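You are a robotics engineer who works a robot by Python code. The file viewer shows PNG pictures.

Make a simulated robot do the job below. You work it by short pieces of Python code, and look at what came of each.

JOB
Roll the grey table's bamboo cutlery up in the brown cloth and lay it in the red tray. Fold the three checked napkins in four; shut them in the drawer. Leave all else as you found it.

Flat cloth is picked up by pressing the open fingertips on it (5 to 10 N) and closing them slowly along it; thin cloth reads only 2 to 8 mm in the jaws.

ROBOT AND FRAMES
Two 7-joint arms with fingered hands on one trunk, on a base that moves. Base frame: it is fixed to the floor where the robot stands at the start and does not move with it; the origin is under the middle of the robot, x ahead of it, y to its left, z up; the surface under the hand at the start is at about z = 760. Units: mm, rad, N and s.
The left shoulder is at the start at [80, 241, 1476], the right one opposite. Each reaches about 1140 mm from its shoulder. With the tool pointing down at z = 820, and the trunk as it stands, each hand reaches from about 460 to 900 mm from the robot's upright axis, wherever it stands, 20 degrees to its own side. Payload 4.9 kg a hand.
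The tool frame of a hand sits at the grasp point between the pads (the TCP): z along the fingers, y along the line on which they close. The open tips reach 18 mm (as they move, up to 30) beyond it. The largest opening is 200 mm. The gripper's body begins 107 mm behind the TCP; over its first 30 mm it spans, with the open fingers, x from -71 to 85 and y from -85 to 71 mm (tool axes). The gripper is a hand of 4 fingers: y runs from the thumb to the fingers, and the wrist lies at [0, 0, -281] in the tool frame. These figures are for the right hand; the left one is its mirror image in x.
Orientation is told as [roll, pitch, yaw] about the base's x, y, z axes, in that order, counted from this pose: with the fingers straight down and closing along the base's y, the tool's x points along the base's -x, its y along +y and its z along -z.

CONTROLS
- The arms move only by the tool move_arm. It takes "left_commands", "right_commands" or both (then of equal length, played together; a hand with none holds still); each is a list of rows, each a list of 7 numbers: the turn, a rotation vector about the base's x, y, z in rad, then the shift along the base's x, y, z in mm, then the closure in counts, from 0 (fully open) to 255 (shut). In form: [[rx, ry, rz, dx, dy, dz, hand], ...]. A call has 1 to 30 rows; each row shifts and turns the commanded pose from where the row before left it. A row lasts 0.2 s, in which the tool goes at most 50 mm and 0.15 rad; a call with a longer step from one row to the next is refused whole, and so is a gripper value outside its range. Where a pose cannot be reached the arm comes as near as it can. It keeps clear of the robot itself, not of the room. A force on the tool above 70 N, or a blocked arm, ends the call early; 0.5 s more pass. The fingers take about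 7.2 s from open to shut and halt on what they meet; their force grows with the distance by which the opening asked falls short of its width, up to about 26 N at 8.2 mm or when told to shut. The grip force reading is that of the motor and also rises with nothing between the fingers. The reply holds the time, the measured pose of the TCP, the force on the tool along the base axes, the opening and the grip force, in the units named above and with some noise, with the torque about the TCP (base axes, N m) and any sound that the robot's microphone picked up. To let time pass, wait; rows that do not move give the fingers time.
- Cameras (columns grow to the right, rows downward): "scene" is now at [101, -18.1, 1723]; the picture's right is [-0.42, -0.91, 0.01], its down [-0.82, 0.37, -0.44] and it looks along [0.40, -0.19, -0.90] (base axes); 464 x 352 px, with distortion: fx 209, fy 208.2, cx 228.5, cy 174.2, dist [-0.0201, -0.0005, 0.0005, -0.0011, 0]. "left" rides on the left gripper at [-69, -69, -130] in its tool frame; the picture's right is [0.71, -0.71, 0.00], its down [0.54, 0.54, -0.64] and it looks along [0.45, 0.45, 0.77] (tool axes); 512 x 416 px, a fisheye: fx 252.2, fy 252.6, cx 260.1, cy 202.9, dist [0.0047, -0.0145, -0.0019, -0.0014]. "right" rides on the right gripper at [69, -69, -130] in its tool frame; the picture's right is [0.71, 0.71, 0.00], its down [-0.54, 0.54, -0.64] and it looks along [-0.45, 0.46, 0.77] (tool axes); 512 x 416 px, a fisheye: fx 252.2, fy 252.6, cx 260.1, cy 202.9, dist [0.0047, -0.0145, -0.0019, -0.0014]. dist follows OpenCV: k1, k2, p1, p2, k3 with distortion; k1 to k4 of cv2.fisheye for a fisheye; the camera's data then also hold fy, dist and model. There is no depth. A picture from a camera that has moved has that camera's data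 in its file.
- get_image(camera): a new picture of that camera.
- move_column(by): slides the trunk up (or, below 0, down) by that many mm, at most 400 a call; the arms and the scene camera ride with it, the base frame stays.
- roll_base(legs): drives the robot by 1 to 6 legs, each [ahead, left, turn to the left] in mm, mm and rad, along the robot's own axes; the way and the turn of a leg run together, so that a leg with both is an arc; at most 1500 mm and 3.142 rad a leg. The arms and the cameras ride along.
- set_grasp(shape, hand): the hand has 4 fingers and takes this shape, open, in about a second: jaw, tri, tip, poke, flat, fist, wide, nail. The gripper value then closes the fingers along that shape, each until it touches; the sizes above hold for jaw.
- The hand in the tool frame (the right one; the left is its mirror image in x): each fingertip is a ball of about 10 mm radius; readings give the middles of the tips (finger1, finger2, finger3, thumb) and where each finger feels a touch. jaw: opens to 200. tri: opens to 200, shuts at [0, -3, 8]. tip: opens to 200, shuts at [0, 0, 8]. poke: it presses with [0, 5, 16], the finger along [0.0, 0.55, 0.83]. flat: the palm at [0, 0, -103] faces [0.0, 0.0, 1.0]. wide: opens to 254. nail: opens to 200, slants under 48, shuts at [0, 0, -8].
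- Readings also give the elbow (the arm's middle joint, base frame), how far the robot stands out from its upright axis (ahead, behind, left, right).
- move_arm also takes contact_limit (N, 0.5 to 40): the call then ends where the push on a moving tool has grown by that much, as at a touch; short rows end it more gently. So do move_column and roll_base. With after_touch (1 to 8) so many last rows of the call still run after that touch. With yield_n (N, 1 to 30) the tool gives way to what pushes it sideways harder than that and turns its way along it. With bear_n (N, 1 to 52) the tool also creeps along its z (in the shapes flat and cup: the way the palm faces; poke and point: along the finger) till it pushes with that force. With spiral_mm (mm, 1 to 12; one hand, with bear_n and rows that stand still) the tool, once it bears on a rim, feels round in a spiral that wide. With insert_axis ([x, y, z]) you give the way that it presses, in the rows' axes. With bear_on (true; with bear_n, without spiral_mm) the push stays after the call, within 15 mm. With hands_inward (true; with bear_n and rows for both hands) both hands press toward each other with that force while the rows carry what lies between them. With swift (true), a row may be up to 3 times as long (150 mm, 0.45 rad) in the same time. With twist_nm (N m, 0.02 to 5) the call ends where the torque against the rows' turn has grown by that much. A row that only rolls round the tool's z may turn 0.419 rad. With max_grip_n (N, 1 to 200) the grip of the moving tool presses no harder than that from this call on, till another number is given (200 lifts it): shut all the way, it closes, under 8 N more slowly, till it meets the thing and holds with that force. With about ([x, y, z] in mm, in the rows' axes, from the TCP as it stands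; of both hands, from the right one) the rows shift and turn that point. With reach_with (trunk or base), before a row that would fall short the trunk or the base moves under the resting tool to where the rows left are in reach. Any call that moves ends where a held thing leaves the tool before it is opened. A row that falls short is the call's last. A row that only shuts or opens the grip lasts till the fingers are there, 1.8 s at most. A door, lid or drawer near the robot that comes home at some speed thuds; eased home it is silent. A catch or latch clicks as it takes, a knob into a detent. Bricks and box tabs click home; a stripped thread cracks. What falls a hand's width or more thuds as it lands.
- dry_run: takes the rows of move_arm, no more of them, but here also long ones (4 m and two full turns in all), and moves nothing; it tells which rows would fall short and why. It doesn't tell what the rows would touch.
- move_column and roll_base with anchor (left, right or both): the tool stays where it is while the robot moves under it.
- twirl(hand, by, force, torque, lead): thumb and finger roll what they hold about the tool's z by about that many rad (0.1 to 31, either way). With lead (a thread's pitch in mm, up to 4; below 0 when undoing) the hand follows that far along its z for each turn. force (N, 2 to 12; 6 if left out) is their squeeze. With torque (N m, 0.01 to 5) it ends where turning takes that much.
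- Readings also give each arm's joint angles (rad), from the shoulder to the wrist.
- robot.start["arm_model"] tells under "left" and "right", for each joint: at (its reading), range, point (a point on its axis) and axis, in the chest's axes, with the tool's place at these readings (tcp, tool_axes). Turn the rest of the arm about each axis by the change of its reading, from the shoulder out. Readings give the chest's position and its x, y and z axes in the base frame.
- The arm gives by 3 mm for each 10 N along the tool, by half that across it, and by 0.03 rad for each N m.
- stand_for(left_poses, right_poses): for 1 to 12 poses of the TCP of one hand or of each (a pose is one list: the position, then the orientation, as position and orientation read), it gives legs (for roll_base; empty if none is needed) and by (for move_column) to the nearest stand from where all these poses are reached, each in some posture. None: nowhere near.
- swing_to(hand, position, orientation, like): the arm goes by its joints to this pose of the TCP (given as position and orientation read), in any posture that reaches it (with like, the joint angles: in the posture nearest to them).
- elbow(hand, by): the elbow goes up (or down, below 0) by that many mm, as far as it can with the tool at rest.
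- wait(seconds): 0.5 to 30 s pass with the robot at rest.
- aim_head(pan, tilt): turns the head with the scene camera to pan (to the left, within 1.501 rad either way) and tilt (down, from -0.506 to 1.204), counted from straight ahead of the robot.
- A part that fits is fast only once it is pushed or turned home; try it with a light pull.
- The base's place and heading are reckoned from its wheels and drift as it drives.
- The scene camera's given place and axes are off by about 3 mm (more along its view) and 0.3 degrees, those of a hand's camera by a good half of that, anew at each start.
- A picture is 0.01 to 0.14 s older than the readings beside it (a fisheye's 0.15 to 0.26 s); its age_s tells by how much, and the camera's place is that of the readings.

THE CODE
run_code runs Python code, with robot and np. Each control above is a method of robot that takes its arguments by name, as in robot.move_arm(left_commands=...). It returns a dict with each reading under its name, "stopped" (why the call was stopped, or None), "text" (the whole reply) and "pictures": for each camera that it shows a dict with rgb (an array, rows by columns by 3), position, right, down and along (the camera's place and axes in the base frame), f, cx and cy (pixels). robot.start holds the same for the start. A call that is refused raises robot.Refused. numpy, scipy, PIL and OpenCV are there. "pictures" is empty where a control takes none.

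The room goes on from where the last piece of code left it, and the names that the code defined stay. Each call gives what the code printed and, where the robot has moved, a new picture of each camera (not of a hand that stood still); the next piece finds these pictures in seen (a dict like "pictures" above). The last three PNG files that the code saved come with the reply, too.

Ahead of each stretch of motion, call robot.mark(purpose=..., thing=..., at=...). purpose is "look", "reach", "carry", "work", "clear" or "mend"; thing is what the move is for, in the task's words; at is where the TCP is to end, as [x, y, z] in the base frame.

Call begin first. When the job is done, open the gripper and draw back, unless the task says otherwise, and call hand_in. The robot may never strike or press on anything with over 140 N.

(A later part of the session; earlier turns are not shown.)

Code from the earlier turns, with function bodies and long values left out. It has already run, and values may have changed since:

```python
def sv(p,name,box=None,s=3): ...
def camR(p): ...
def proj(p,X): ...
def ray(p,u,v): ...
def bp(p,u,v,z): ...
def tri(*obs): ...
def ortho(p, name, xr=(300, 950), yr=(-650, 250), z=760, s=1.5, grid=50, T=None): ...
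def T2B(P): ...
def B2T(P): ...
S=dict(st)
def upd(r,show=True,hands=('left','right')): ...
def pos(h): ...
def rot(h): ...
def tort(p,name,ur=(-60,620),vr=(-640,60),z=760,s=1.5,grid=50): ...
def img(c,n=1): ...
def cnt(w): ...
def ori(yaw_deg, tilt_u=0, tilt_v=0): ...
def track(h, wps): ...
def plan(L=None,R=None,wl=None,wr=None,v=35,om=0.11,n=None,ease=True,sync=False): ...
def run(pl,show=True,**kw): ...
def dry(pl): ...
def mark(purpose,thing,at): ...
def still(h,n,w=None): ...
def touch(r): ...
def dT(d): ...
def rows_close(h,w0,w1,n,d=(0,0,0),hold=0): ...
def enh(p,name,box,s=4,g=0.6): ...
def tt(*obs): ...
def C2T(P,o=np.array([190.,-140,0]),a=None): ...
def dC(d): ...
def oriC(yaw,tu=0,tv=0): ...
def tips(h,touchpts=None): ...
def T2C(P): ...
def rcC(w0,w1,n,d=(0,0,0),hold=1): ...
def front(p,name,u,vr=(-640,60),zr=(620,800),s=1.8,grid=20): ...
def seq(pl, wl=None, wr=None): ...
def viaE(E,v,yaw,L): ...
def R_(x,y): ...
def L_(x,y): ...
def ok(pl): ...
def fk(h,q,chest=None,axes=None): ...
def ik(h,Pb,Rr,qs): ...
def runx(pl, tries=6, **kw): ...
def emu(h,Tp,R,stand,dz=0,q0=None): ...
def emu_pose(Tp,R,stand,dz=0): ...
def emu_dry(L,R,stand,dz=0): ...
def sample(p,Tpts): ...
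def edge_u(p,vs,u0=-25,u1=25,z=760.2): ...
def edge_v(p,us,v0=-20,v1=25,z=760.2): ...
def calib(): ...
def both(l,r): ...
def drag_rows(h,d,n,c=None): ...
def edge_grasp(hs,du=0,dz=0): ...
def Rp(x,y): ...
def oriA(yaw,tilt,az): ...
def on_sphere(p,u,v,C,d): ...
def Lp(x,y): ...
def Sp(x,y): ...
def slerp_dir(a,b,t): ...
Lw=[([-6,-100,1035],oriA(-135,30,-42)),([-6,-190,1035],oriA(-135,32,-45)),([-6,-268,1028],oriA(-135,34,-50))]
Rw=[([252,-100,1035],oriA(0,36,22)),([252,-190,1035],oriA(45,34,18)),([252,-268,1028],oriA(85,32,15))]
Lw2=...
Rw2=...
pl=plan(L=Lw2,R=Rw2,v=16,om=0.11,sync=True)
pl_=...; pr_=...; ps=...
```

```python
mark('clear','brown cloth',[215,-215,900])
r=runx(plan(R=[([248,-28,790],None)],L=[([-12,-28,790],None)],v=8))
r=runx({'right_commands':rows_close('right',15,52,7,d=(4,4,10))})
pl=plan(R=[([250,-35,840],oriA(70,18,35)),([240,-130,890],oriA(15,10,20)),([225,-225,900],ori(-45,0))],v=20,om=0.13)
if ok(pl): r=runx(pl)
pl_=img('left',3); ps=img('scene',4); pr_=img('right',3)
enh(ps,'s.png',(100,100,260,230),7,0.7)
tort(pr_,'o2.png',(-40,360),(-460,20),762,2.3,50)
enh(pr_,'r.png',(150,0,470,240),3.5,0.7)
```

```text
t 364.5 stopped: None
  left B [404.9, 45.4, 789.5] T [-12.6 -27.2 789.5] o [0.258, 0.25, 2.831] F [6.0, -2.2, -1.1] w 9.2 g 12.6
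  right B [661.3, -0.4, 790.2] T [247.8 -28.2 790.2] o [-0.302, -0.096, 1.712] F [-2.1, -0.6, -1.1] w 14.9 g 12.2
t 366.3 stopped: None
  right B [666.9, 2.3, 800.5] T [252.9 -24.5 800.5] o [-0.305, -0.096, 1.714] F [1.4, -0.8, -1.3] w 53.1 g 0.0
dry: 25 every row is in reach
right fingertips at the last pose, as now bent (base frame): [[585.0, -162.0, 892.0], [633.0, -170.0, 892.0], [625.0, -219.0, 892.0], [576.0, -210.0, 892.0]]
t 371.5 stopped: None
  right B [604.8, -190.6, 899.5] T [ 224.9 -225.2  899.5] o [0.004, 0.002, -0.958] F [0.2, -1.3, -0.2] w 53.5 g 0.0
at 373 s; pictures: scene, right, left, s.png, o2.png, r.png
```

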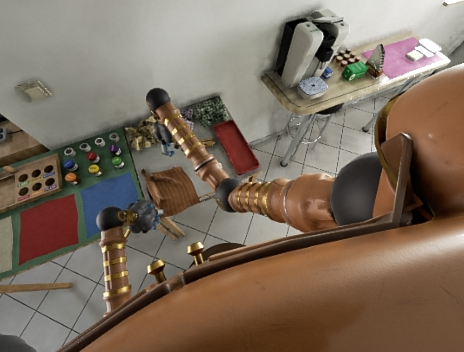

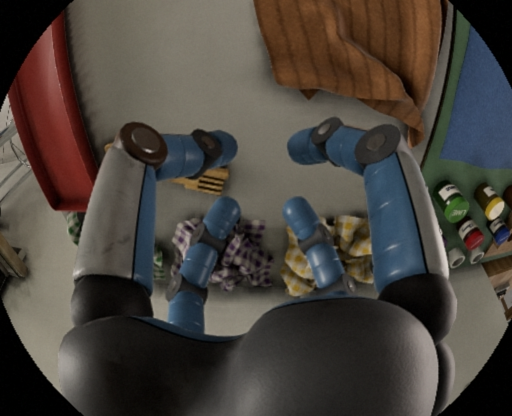

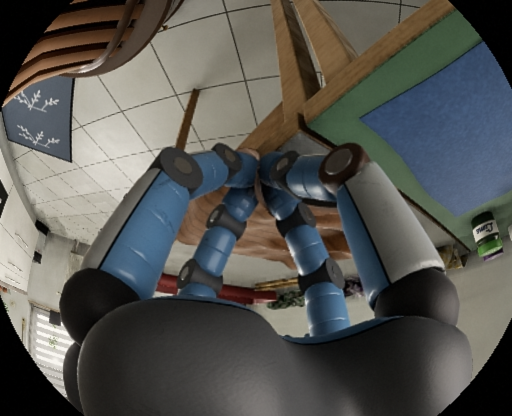

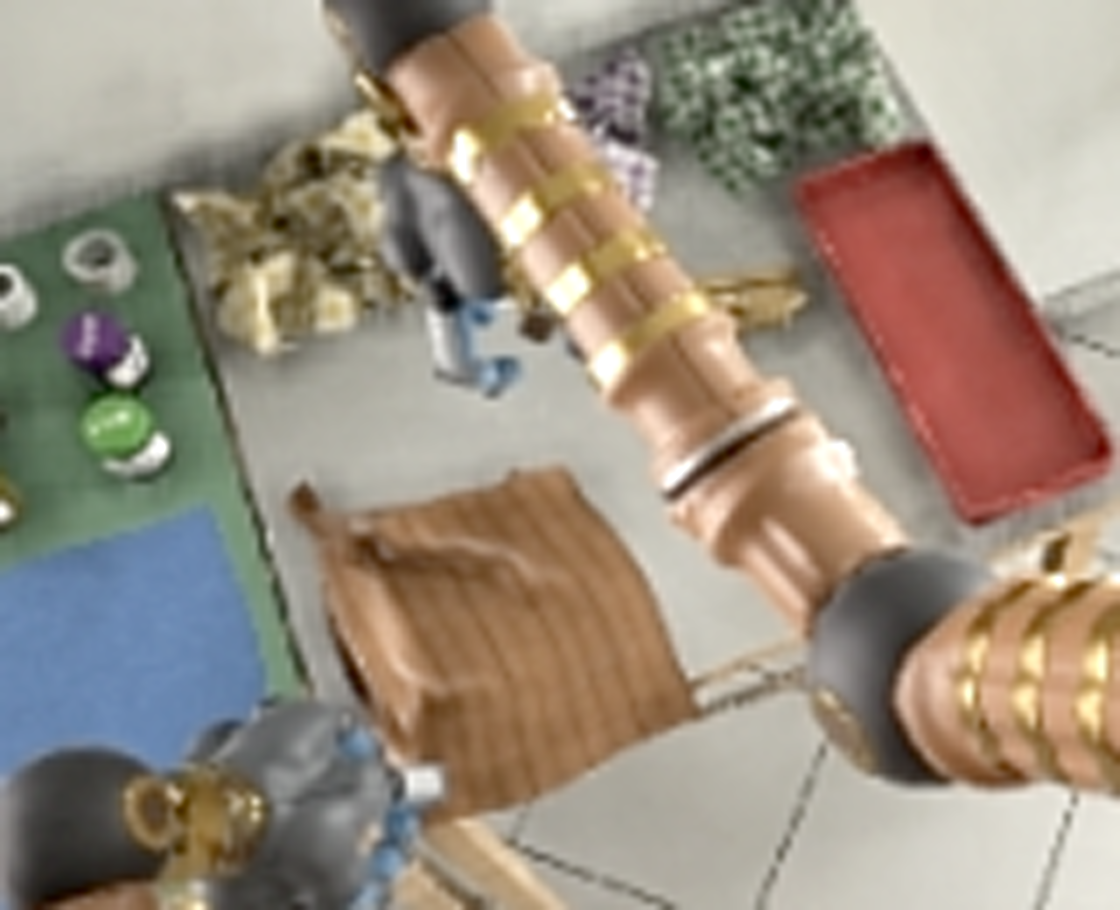

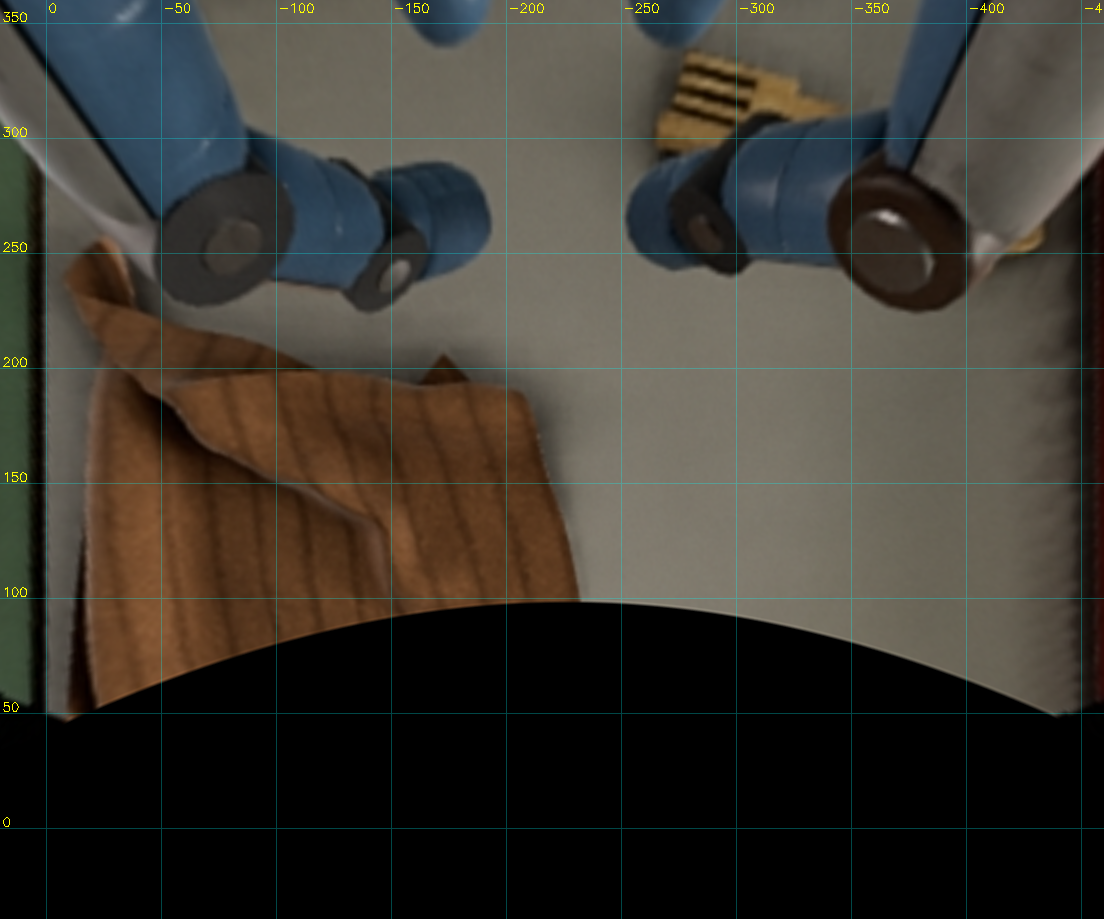

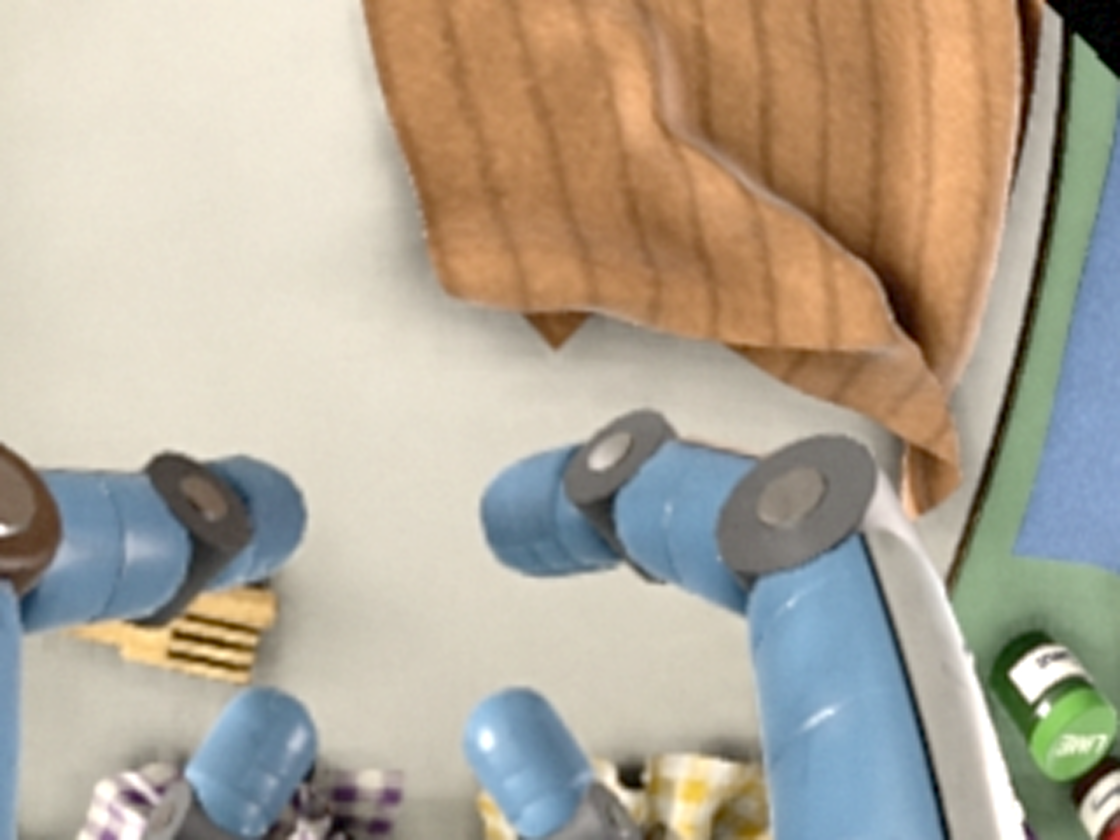

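```python
mark('reach','brown cloth corner',[-60,-228,760])
pl=plan(R=[([60,-235,870],ori(-45,15)),([-55,-235,825],ori(-45,38)),([-78,-232,765],ori(-45,45))],wr=68,v=24)
if ok(pl): r=runx(pl)
pr_=img('right',4); pl_=img('left',4); ps=img('scene',4)
enh(pr_,'r.png',(130,60,490,300),3,0.7)
front(pr_,'f.png',-10,(-320,20),(690,830),3,20)
tort(ps,'o.png',(-100,300),(-360,20),760,2.5,50)
```

```text
dry: 17 every row is in reach
right fingertips at the last pose, as now bent (base frame): [[297.0, -118.0, 742.0], [333.0, -124.0, 777.0], [324.0, -174.0, 778.0], [289.0, -167.0, 742.0]]
t 376.6 stopped: None
  right B [304.8, -145.1, 765.8] T [ -78.4 -232.1  765.8] o [0.607, -0.52, -1.128] F [0.9, -0.9, 0.0] w 70.0 g 0.1
at 377 s; pictures: scene, right, r.png, f.png, o.png
```

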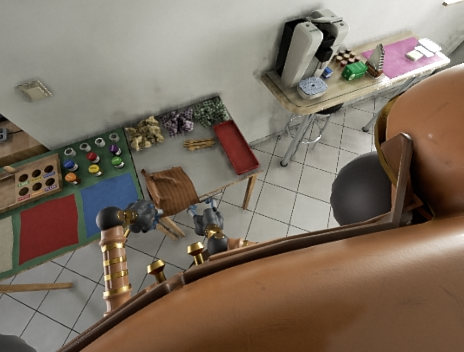

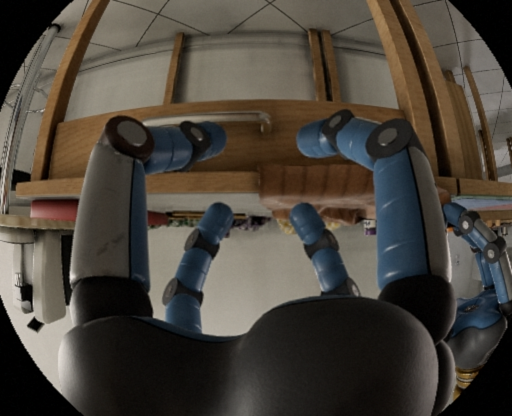

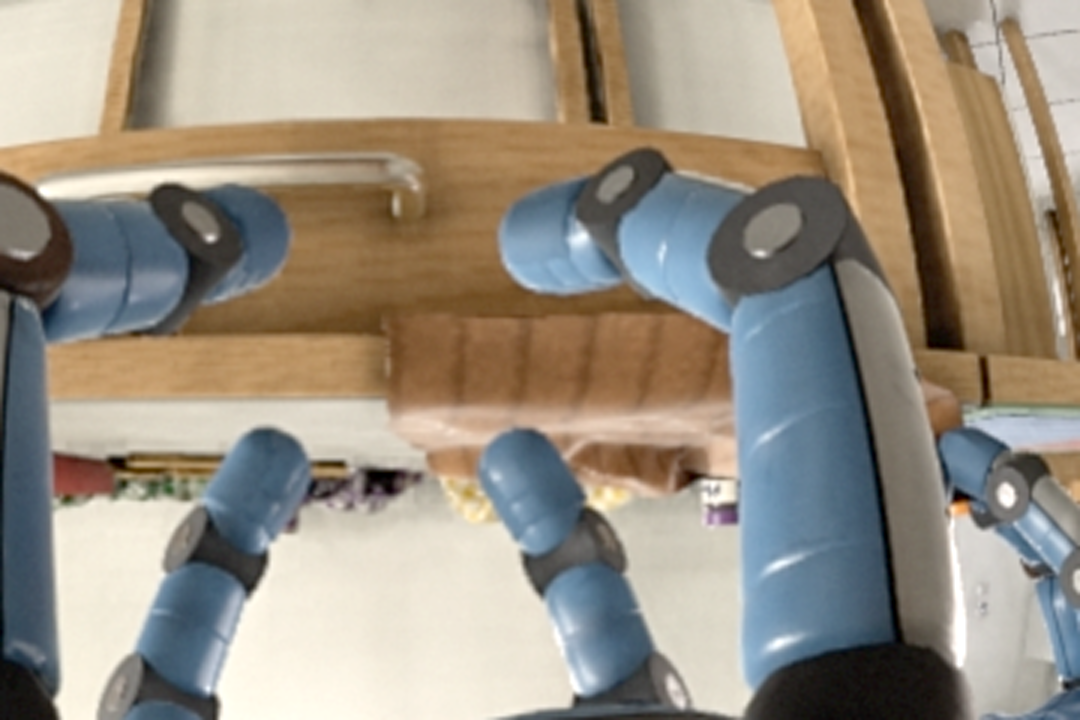

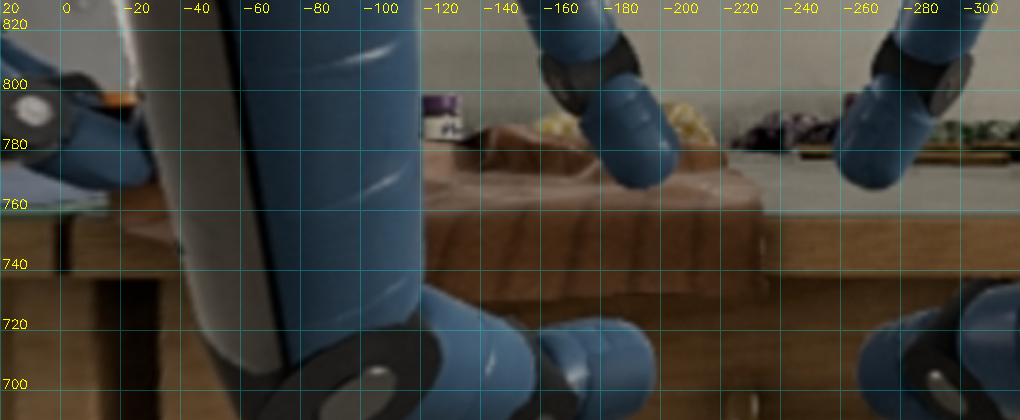

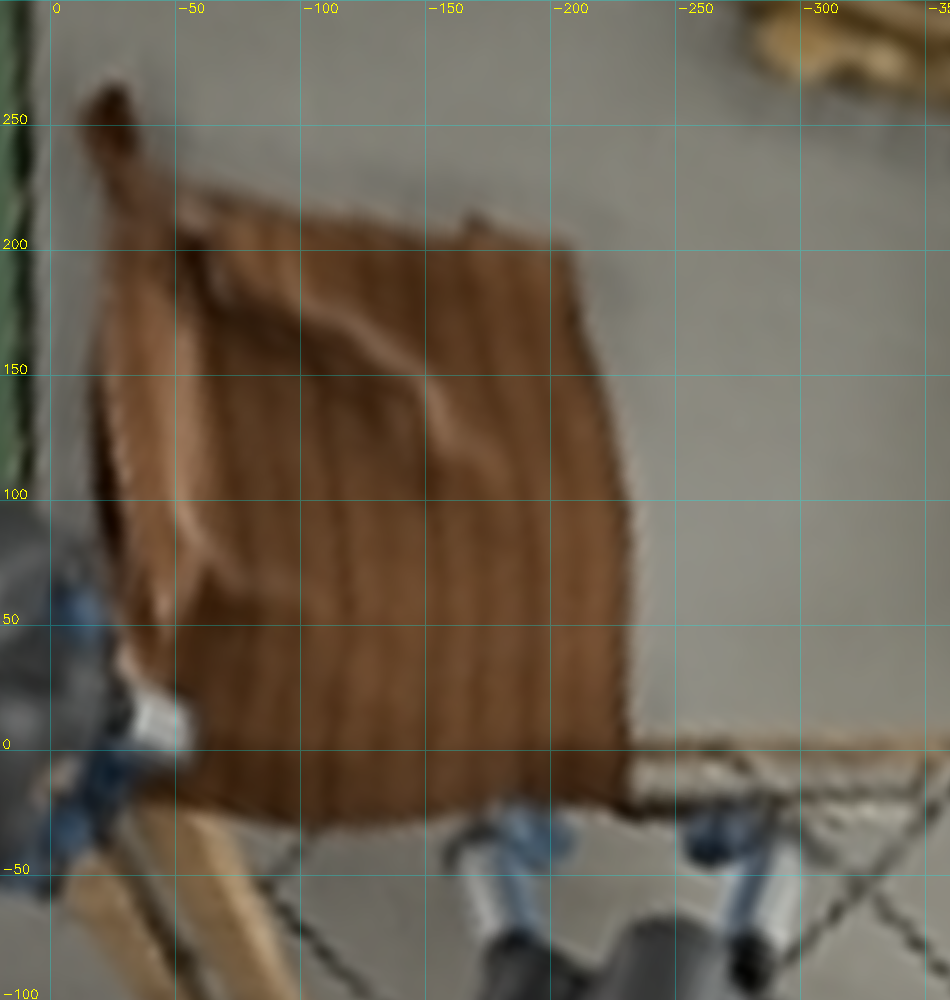

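```python
def close_path(h,W,w0,w1,n):
    pl=plan(**{('L' if h=='left' else 'R'):W},n=n,ease=False)
    rows=pl[h+'_commands']
    for i,row in enumerate(rows):
        w=w0+(w1-w0)*(i+1)/len(rows); row[-1]=cnt(w) if w>0.5 else 255
    return pl
r=runx(plan(R=[([-45,-219,753],None),([5,-218,753],None)],wr=88,v=15))
r=runx(close_path('right',[([-2,-218,766],None),([-20,-218,782],None)],88,30,11),max_grip_n=12)
r=runx(close_path('right',[([-21,-218,781],None)],30,0,6),max_grip_n=12)
mark('mend','brown cloth',[150,-250,1075])
pl=plan(L=[([10,-40,850],oriA(-135,22,-40)),([70,-55,960],oriA(-135,28,-25)),([190,-65,1068],oriA(-135,35,-15))],
        R=[([8,-228,850],ori(-45,42)),([70,-243,960],ori(-45,40)),([190,-253,1068],ori(-45,38))],v=18,sync=True)
if ok(pl): r=runx(pl)
pr_=img('right',2); pl_=img('left',2); ps=img('scene',4)
enh(ps,'s.png',(70,70,250,230),6,0.7)
```

```text
t 378.5 stopped: None
  right B [389.7, -145.2, 752.6] T [   5.2 -217.5  752.6] o [0.609, -0.525, -1.127] F [-0.1, -1.6, 0.4] w 89.4 g 0.1
t 381.2 stopped: None
  right B [364.7, -141.7, 782.1] T [ -20.  -218.4  782.1] o [0.609, -0.525, -1.127] F [1.7, 0.2, -1.8] w 29.0 g 0.0
t 384.5 stopped: None
  right B [363.4, -141.4, 780.9] T [ -21.3 -218.3  780.9] o [0.609, -0.527, -1.127] F [1.8, 0.6, -1.5] w 12.9 g 11.7
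dry: 23 every row is in reach
left fingertips at the last pose, as now bent (base frame): [[593.0, -34.0, 1059.0], [605.0, -38.0, 1066.0], [611.0, -21.0, 1065.0], [599.0, -18.0, 1058.0]]
right fingertips at the last pose, as now bent (base frame): [[563.0, -205.0, 1058.0], [577.0, -207.0, 1069.0], [577.0, -221.0, 1069.0], [562.0, -219.0, 1058.0]]
t 389.5 stopped: None
  left B [598.0, -26.5, 1068.0] T [ 190.   -64.8 1068. ] o [0.457, 0.415, -2.695] F [0.9, 0.4, -3.1] w 8.9 g 12.6
  right B [565.7, -211.1, 1068.2] T [ 189.9 -252.2 1068.2] o [0.51, -0.445, -1.077] F [1.3, -0.6, -1.6] w 12.5 g 12.2
at 391 s; pictures: scene, right, left, s.png
```

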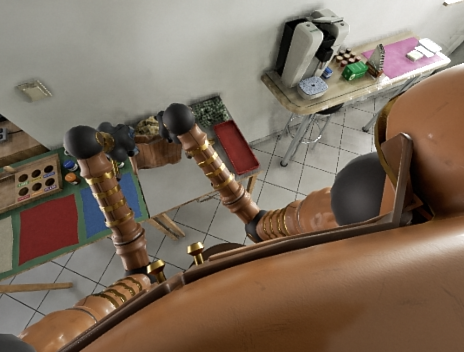

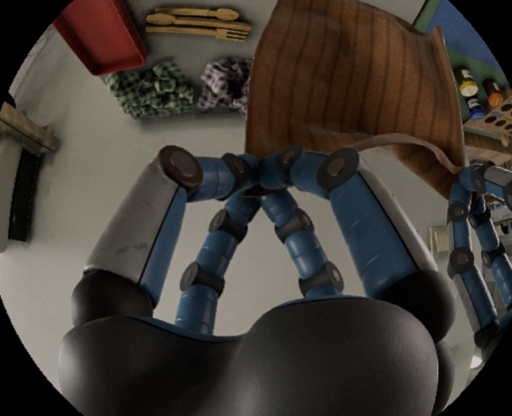

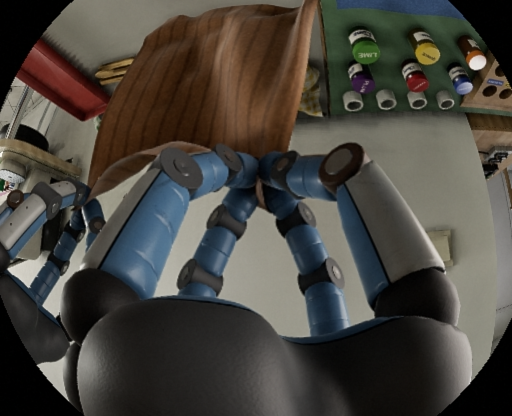

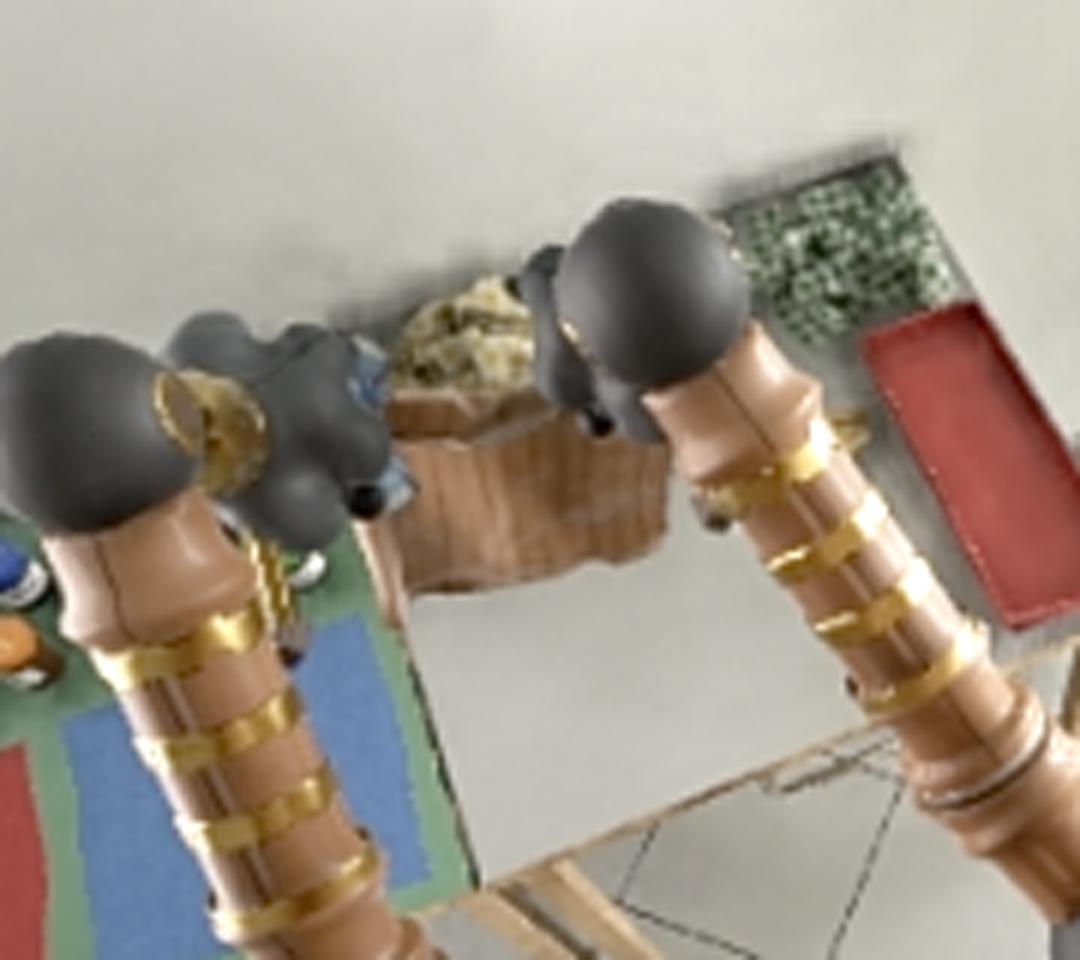

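```python
mark('mend','brown cloth',[-16,-242,780])
pl=plan(L=[([288,-34,1070],oriA(-135,36,-10)),([285,-33,1045],oriA(-135,36,-10))],R=[([288,-243,1070],ori(-45,38)),([285,-243,1045],ori(-45,38))],v=16,sync=True)
if ok(pl): r=runx(pl)
pr_=img('right',2); pl_=img('left',2); ps=img('scene',4)
enh(ps,'s.png',(70,70,250,230),6,0.7)
enh(pl_,'l.png',(60,0,380,230),3.3,0.7)
print(S['left_ft_force'],S['right_ft_force'])
```

```text
dry: 10 every row is in reach
left fingertips at the last pose, as now bent (base frame): [[693.0, -20.0, 1036.0], [706.0, -22.0, 1044.0], [709.0, -6.0, 1042.0], [698.0, -4.0, 1035.0]]
right fingertips at the last pose, as now bent (base frame): [[659.0, -213.0, 1035.0], [672.0, -214.0, 1046.0], [672.0, -228.0, 1046.0], [657.0, -227.0, 1035.0]]
t 393.5 stopped: None
  left B [697.2, -11.9, 1044.4] T [ 285.2  -33.3 1044.4] o [0.476, 0.433, -2.599] F [2.0, -0.5, -1.6] w 8.9 g 12.3
  right B [661.1, -217.9, 1044.7] T [ 285.1 -242.4 1044.7] o [0.504, -0.45, -1.075] F [1.5, 1.7, -1.4] w 12.5 g 12.3
[2.0, -0.5, -1.6] [1.5, 1.7, -1.4]
at 394 s; pictures: scene, right, left, s.png, l.png
```

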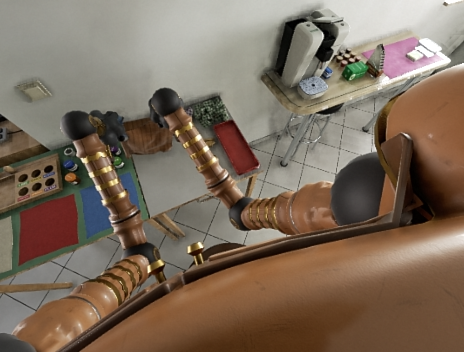

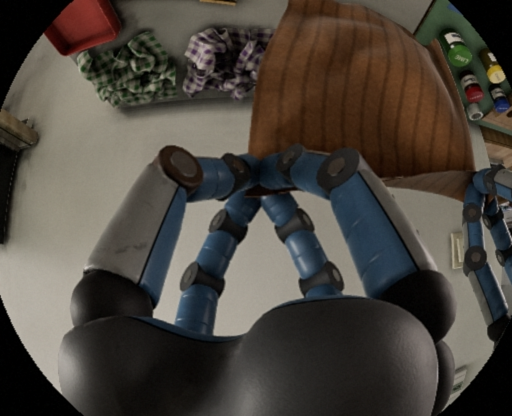

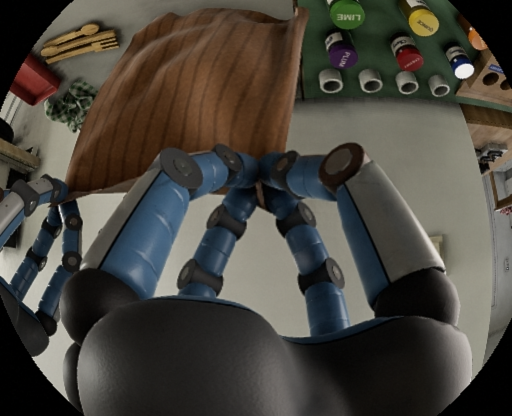

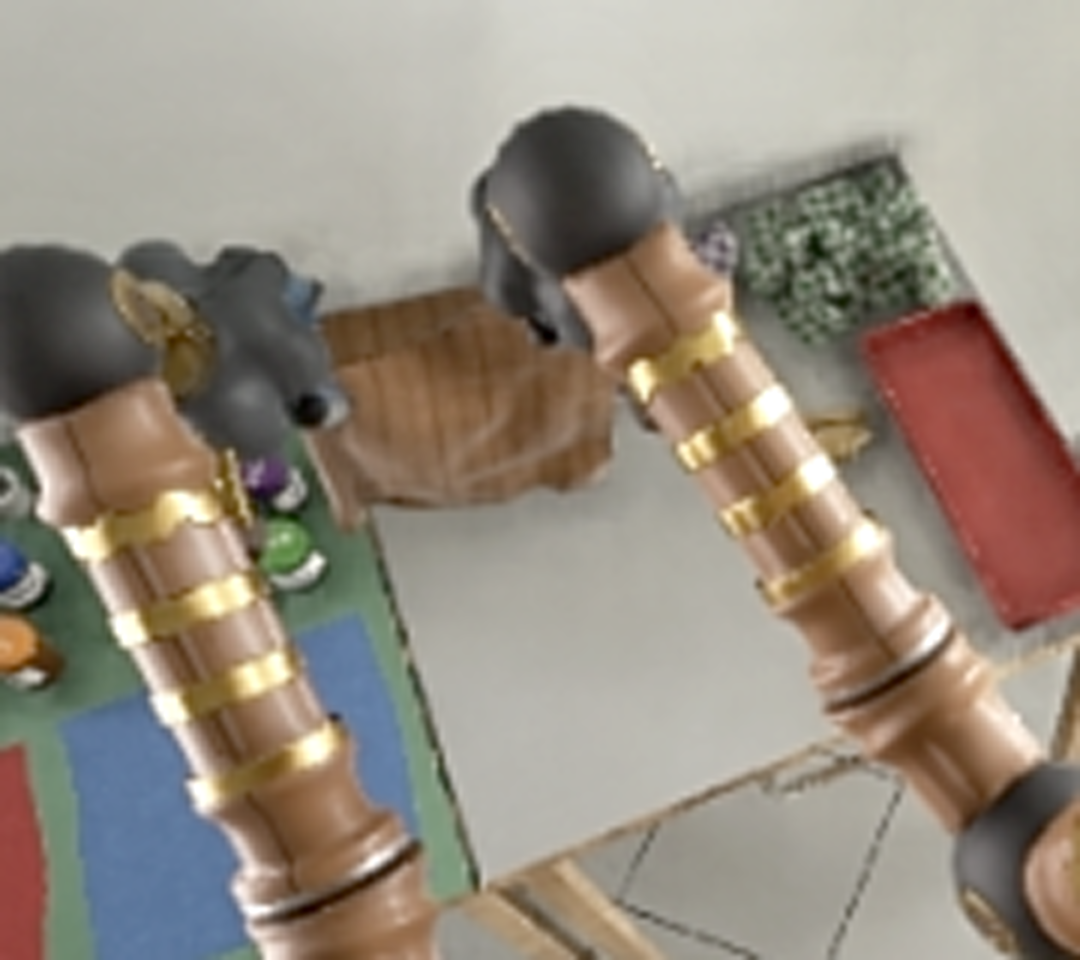

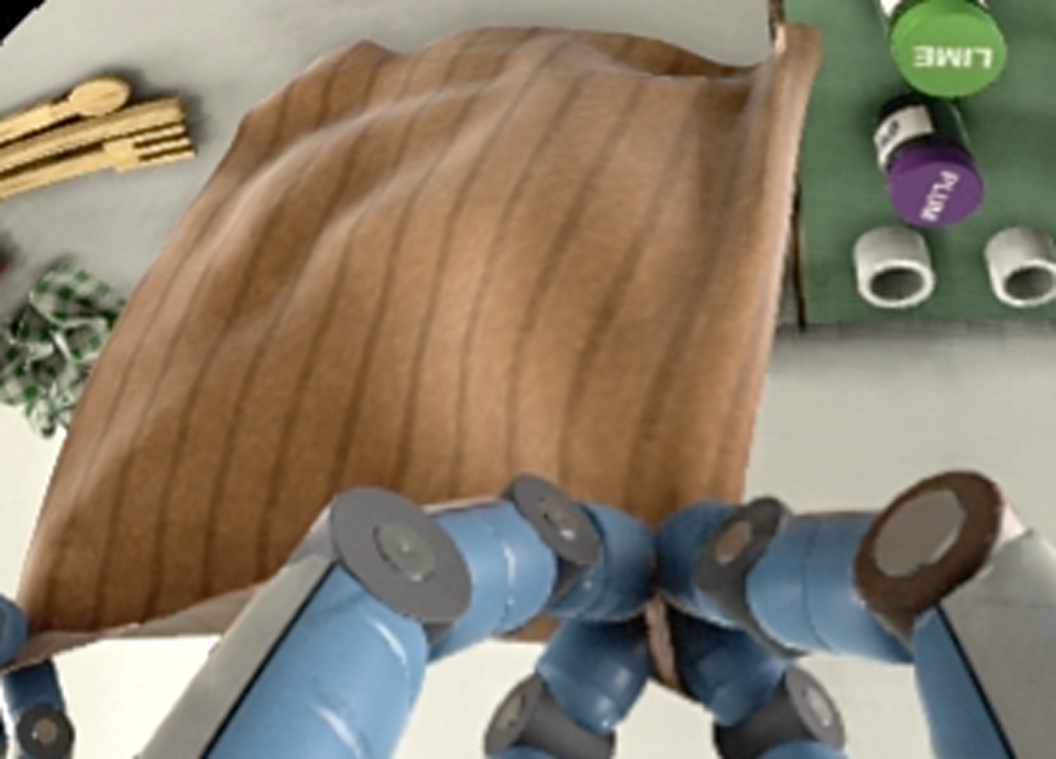

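```python
pl=plan(L=[([275,-34,1018],oriA(-135,36,-10)),([215,-37,965],oriA(-135,36,-10)),([100,-42,858],oriA(-135,36,-12)),([20,-45,792],oriA(-135,34,-15)),([-17,-45,778],oriA(-135,32,-18))],
        R=[([275,-244,1018],ori(-45,38)),([215,-247,965],ori(-45,40)),([100,-252,858],ori(-45,43)),([20,-255,792],ori(-45,45)),([-17,-255,778],ori(-45,45))],v=17,sync=True)
if ok(pl): r=runx(pl)
pr_=img('right',2); pl_=img('left',2); ps=img('scene',5)
tort(ps,'o.png',(-100,360),(-460,40),762,2.2,50)
```

```text
dry: 27 every row is in reach
left fingertips at the last pose, as now bent (base frame): [[391.0, 22.0, 770.0], [404.0, 17.0, 777.0], [410.0, 33.0, 775.0], [398.0, 37.0, 769.0]]
right fingertips at the last pose, as now bent (base frame): [[360.0, -173.0, 768.0], [372.0, -174.0, 780.0], [371.0, -189.0, 781.0], [358.0, -187.0, 768.0]]
t 400.0 stopped: None
  left B [397.2, 28.1, 778.3] T [-17.2 -45.5 778.3] o [0.421, 0.38, -2.756] F [0.6, -3.2, -2.3] w 8.9 g 11.9
  right B [360.9, -178.9, 778.5] T [ -17.3 -255.7  778.5] o [0.609, -0.522, -1.127] F [1.0, 1.8, -1.0] w 12.5 g 12.3
at 400 s; pictures: scene, right, left, o.png
```

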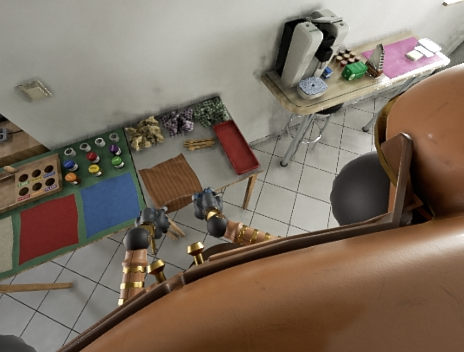

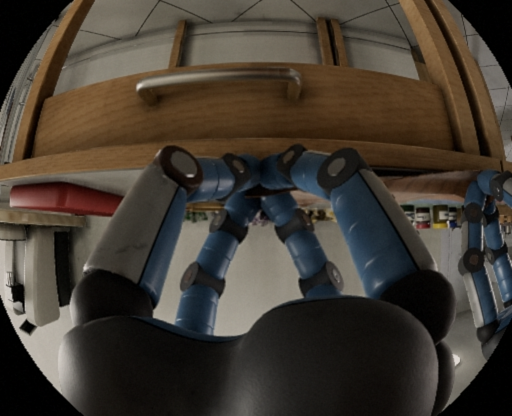

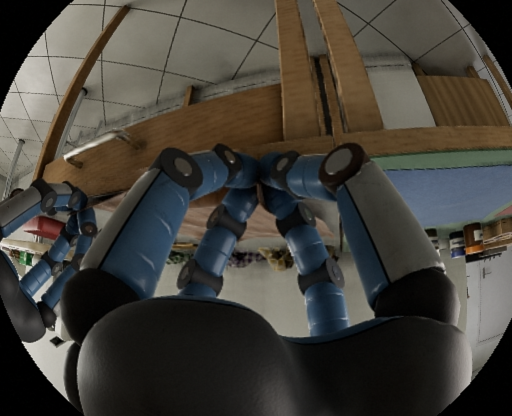

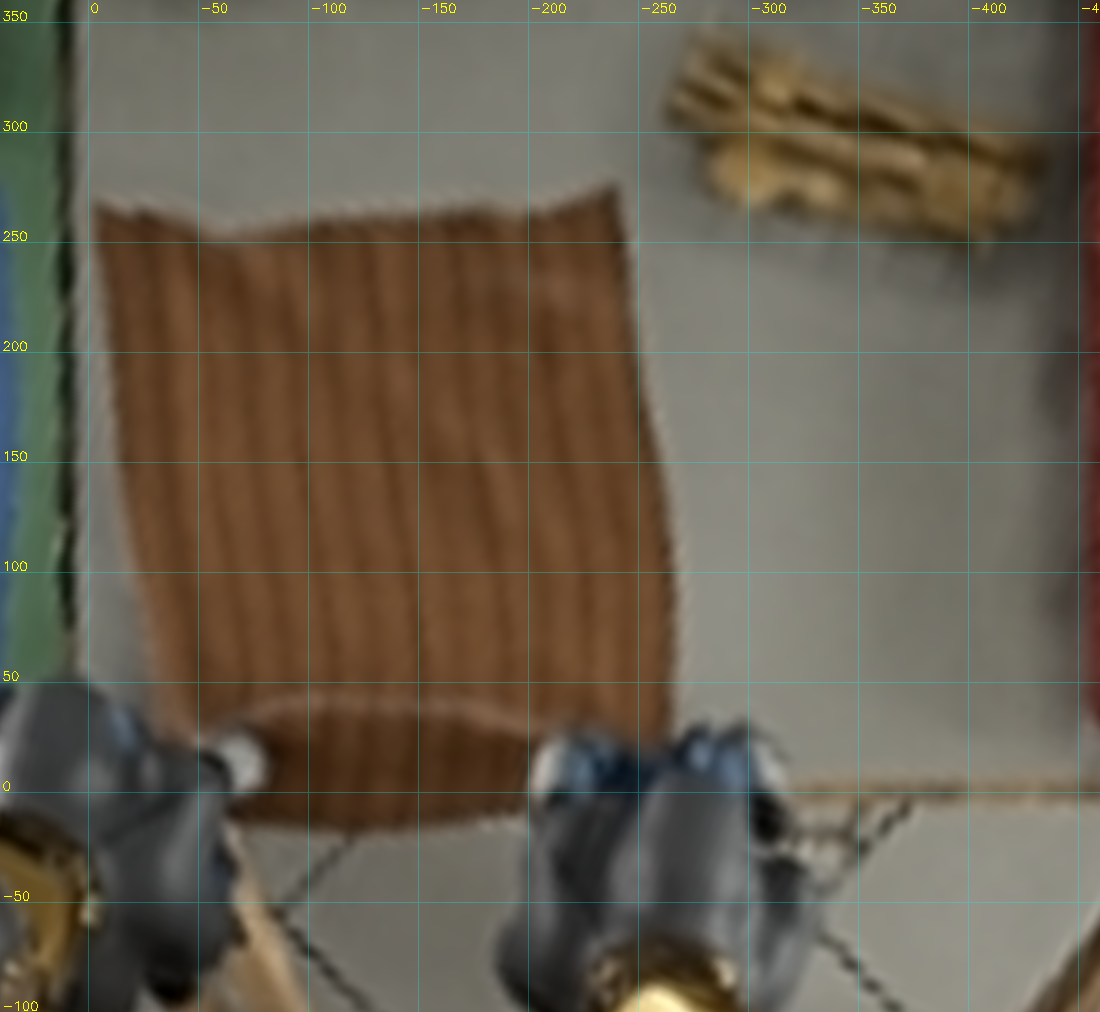

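```python
mark('clear','brown cloth',[-60,-255,770])
r=runx(plan(L=[([-19,-45,770],None)],R=[([-19,-254,770],None)],v=8))
r=runx(both(rows_close('left',10,56,9,d=(0,0,-6)),rows_close('right',13,56,9,d=(0,0,-6))))
mark('reach','cutlery',[285,-350,880])
pl=plan(L=[([-58,-45,762],None),([-85,-40,775],ori(-135,42)),([-90,-40,790],ori(-135,45)),([-90,-40,790],ori(-135,45))],R=[([-58,-254,762],None),([-60,-265,830],ori(-45,35)),([120,-315,885],ori(-50,12)),([285,-350,885],ori(-60,0))],v=26,sync=True)
if ok(pl): r=runx(pl)
pr_=img('right',5); ps=img('scene',5)
tort(ps,'o.png',(-100,360),(-460,40),762,2.2,50)
tort(pr_,'o2.png',(200,380),(-470,-240),770,4.5,20)
enh(pr_,'r.png',(150,30,370,200),5,0.7)
```

```text
t 401.1 stopped: None
  left B [395.7, 29.5, 772.4] T [-18.9 -44.4 772.4] o [0.422, 0.384, -2.754] F [-2.2, -0.3, 3.2] w 8.6 g 12.7
  right B [359.1, -177.1, 770.3] T [ -19.4 -254.2  770.3] o [0.611, -0.522, -1.127] F [1.0, 0.4, 0.1] w 12.5 g 12.0
t 406.6 stopped: None
  left B [395.4, 30.0, 765.3] T [-19.3 -44.  765.3] o [0.419, 0.38, -2.756] F [-2.4, -0.8, 3.6] w 54.8 g 0.1
  right B [360.0, -176.7, 763.4] T [ -18.6 -253.7  763.4] o [0.609, -0.522, -1.128] F [1.4, -1.0, -0.7] w 55.4 g 0.1
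dry: 21 every row is in reach
left fingertips at the last pose, as now bent (base frame): [[309.0, 22.0, 764.0], [347.0, 15.0, 802.0], [357.0, 68.0, 802.0], [319.0, 74.0, 764.0]]
right fingertips at the last pose, as now bent (base frame): [[629.0, -289.0, 877.0], [678.0, -311.0, 877.0], [655.0, -360.0, 877.0], [608.0, -337.0, 877.0]]
t 411.3 stopped: None
  left B [326.9, 45.8, 789.1] T [-89.5 -40.2 789.1] o [0.606, 0.524, -2.367] F [1.5, -1.5, -3.2] w 54.5 g 0.0
  right B [642.5, -324.8, 884.5] T [ 285.2 -351.   884.5] o [0.002, -0.003, -1.218] F [0.8, 0.5, 0.0] w 55.4 g 0.1
at 411 s; pictures: scene, right, left, o.png, o2.png, r.png
```

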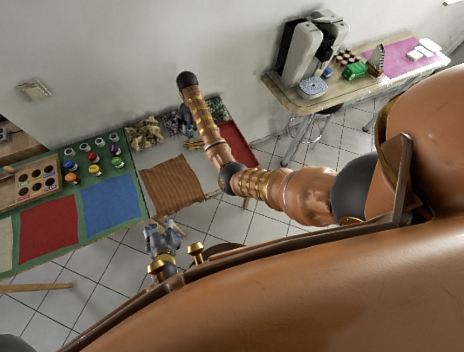

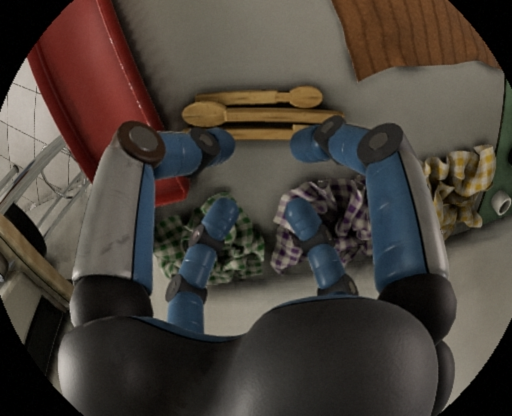

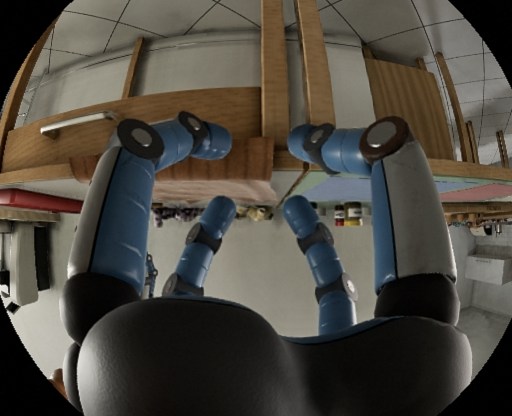

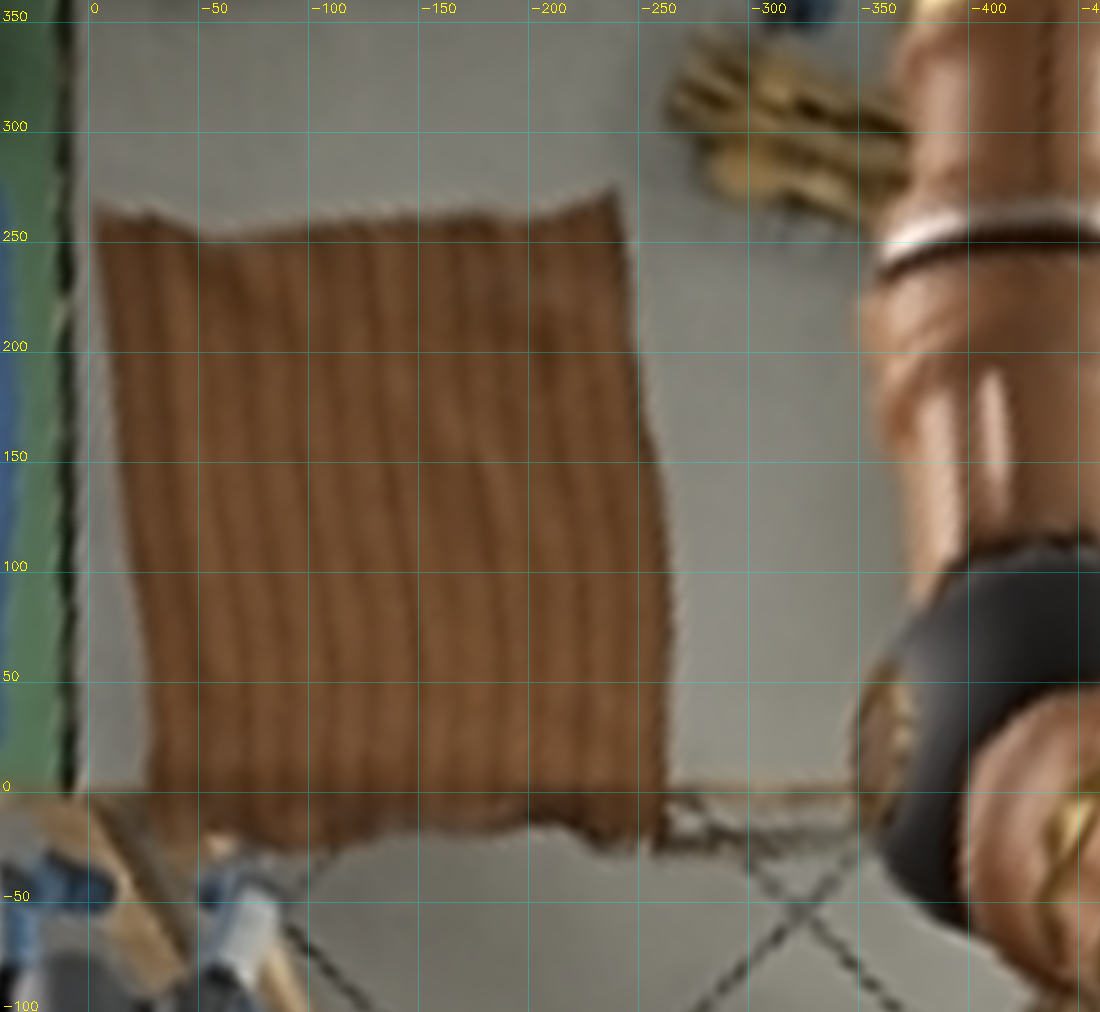

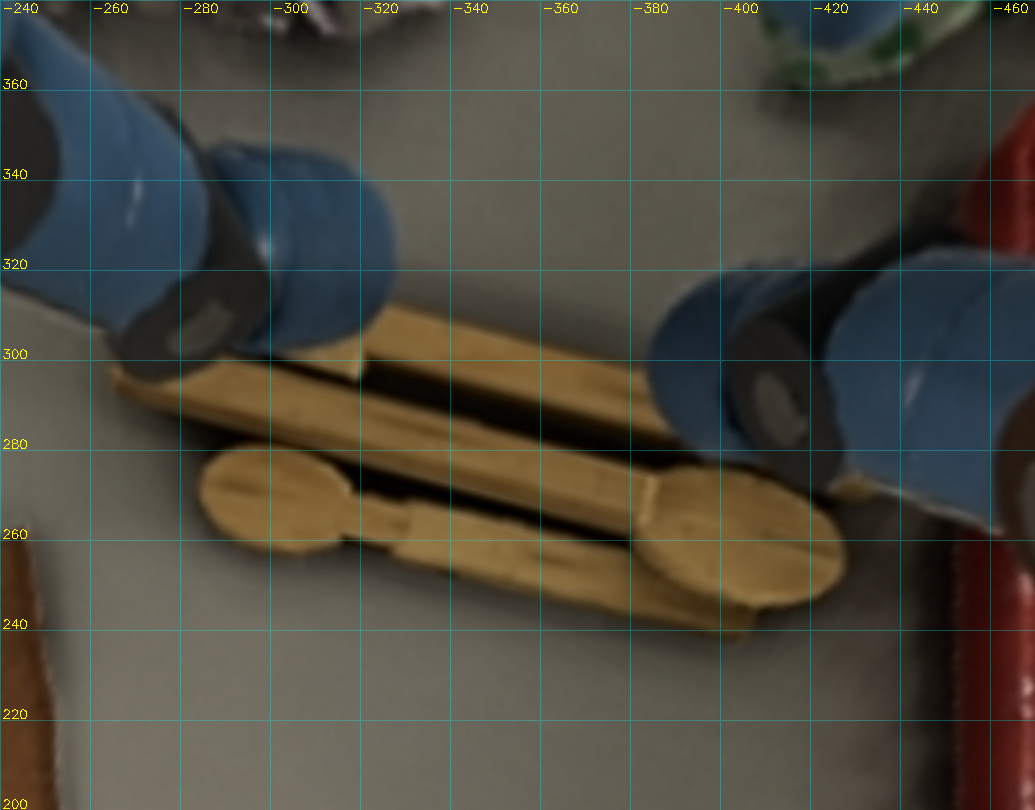

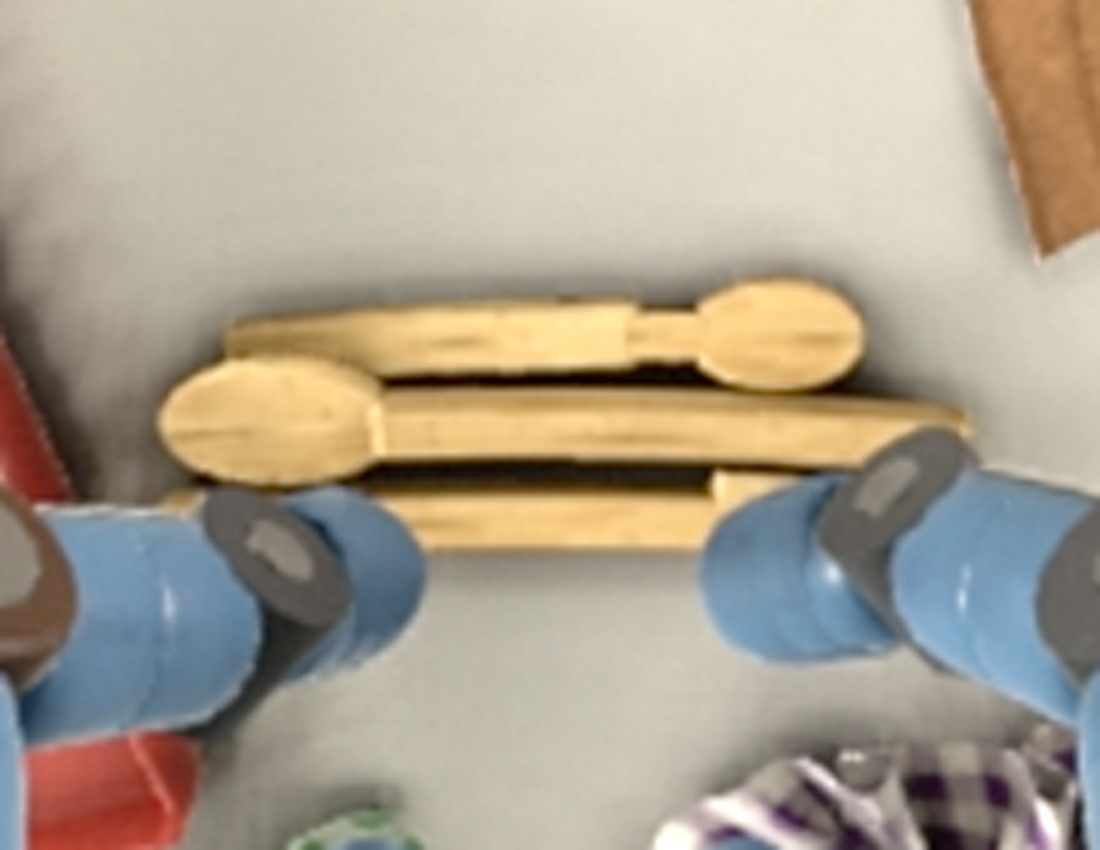

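```python
mark('reach','cutlery',[277,-359,780])
pl=plan(R=[([278,-359,820],ori(-59.5)),([277,-359,795],ori(-59.5))],wr=108,n=11)
r=runx(pl)
pr_=img('right',3); enh(pr_,'r0.png',(130,60,400,290),4,0.7)
r=runx(plan(R=[([277,-359,780.5],None)],v=6),contact_limit=6)
r=runx({'right_commands':rows_close('right',108,45,14,hold=2)},max_grip_n=8)
print(tips('right'))
pr_=img('right',3); enh(pr_,'r.png',(130,60,400,290),4,0.7)
```

```text
t 414.0 stopped: None
  right B [633.1, -331.0, 794.6] T [ 277.  -358.7  794.6] o [0.002, -0.003, -1.218] F [-0.5, -1.5, -0.3] w 107.6 g 0.1
t 416.0 stopped: None
  right B [633.4, -331.4, 781.4] T [ 277.3 -359.   781.4] o [0.003, -0.003, -1.218] F [0.9, -2.3, -0.4] w 107.6 g 0.1
 (notice in row 10 )
t 421.0 stopped: None
  right B [633.1, -331.2, 782.4] T [ 277.  -358.9  782.4] o [0.003, -0.003, -1.218] F [0.8, -1.2, -0.2] w 59.1 g 7.8
Traceback (most recent call last):
  File "code119", line 7, in <module>
    print(tips('right'))
          ~~~~^^^^^^^^^
  File "code39", line 5, in tips
    return B2T(P@R.T+pos(h))
               ~~~~~^~~~~~~
ValueError: operands could not be broadcast together with shapes (4,) (3,)
at 421 s; pictures: scene, right, r0.png
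```

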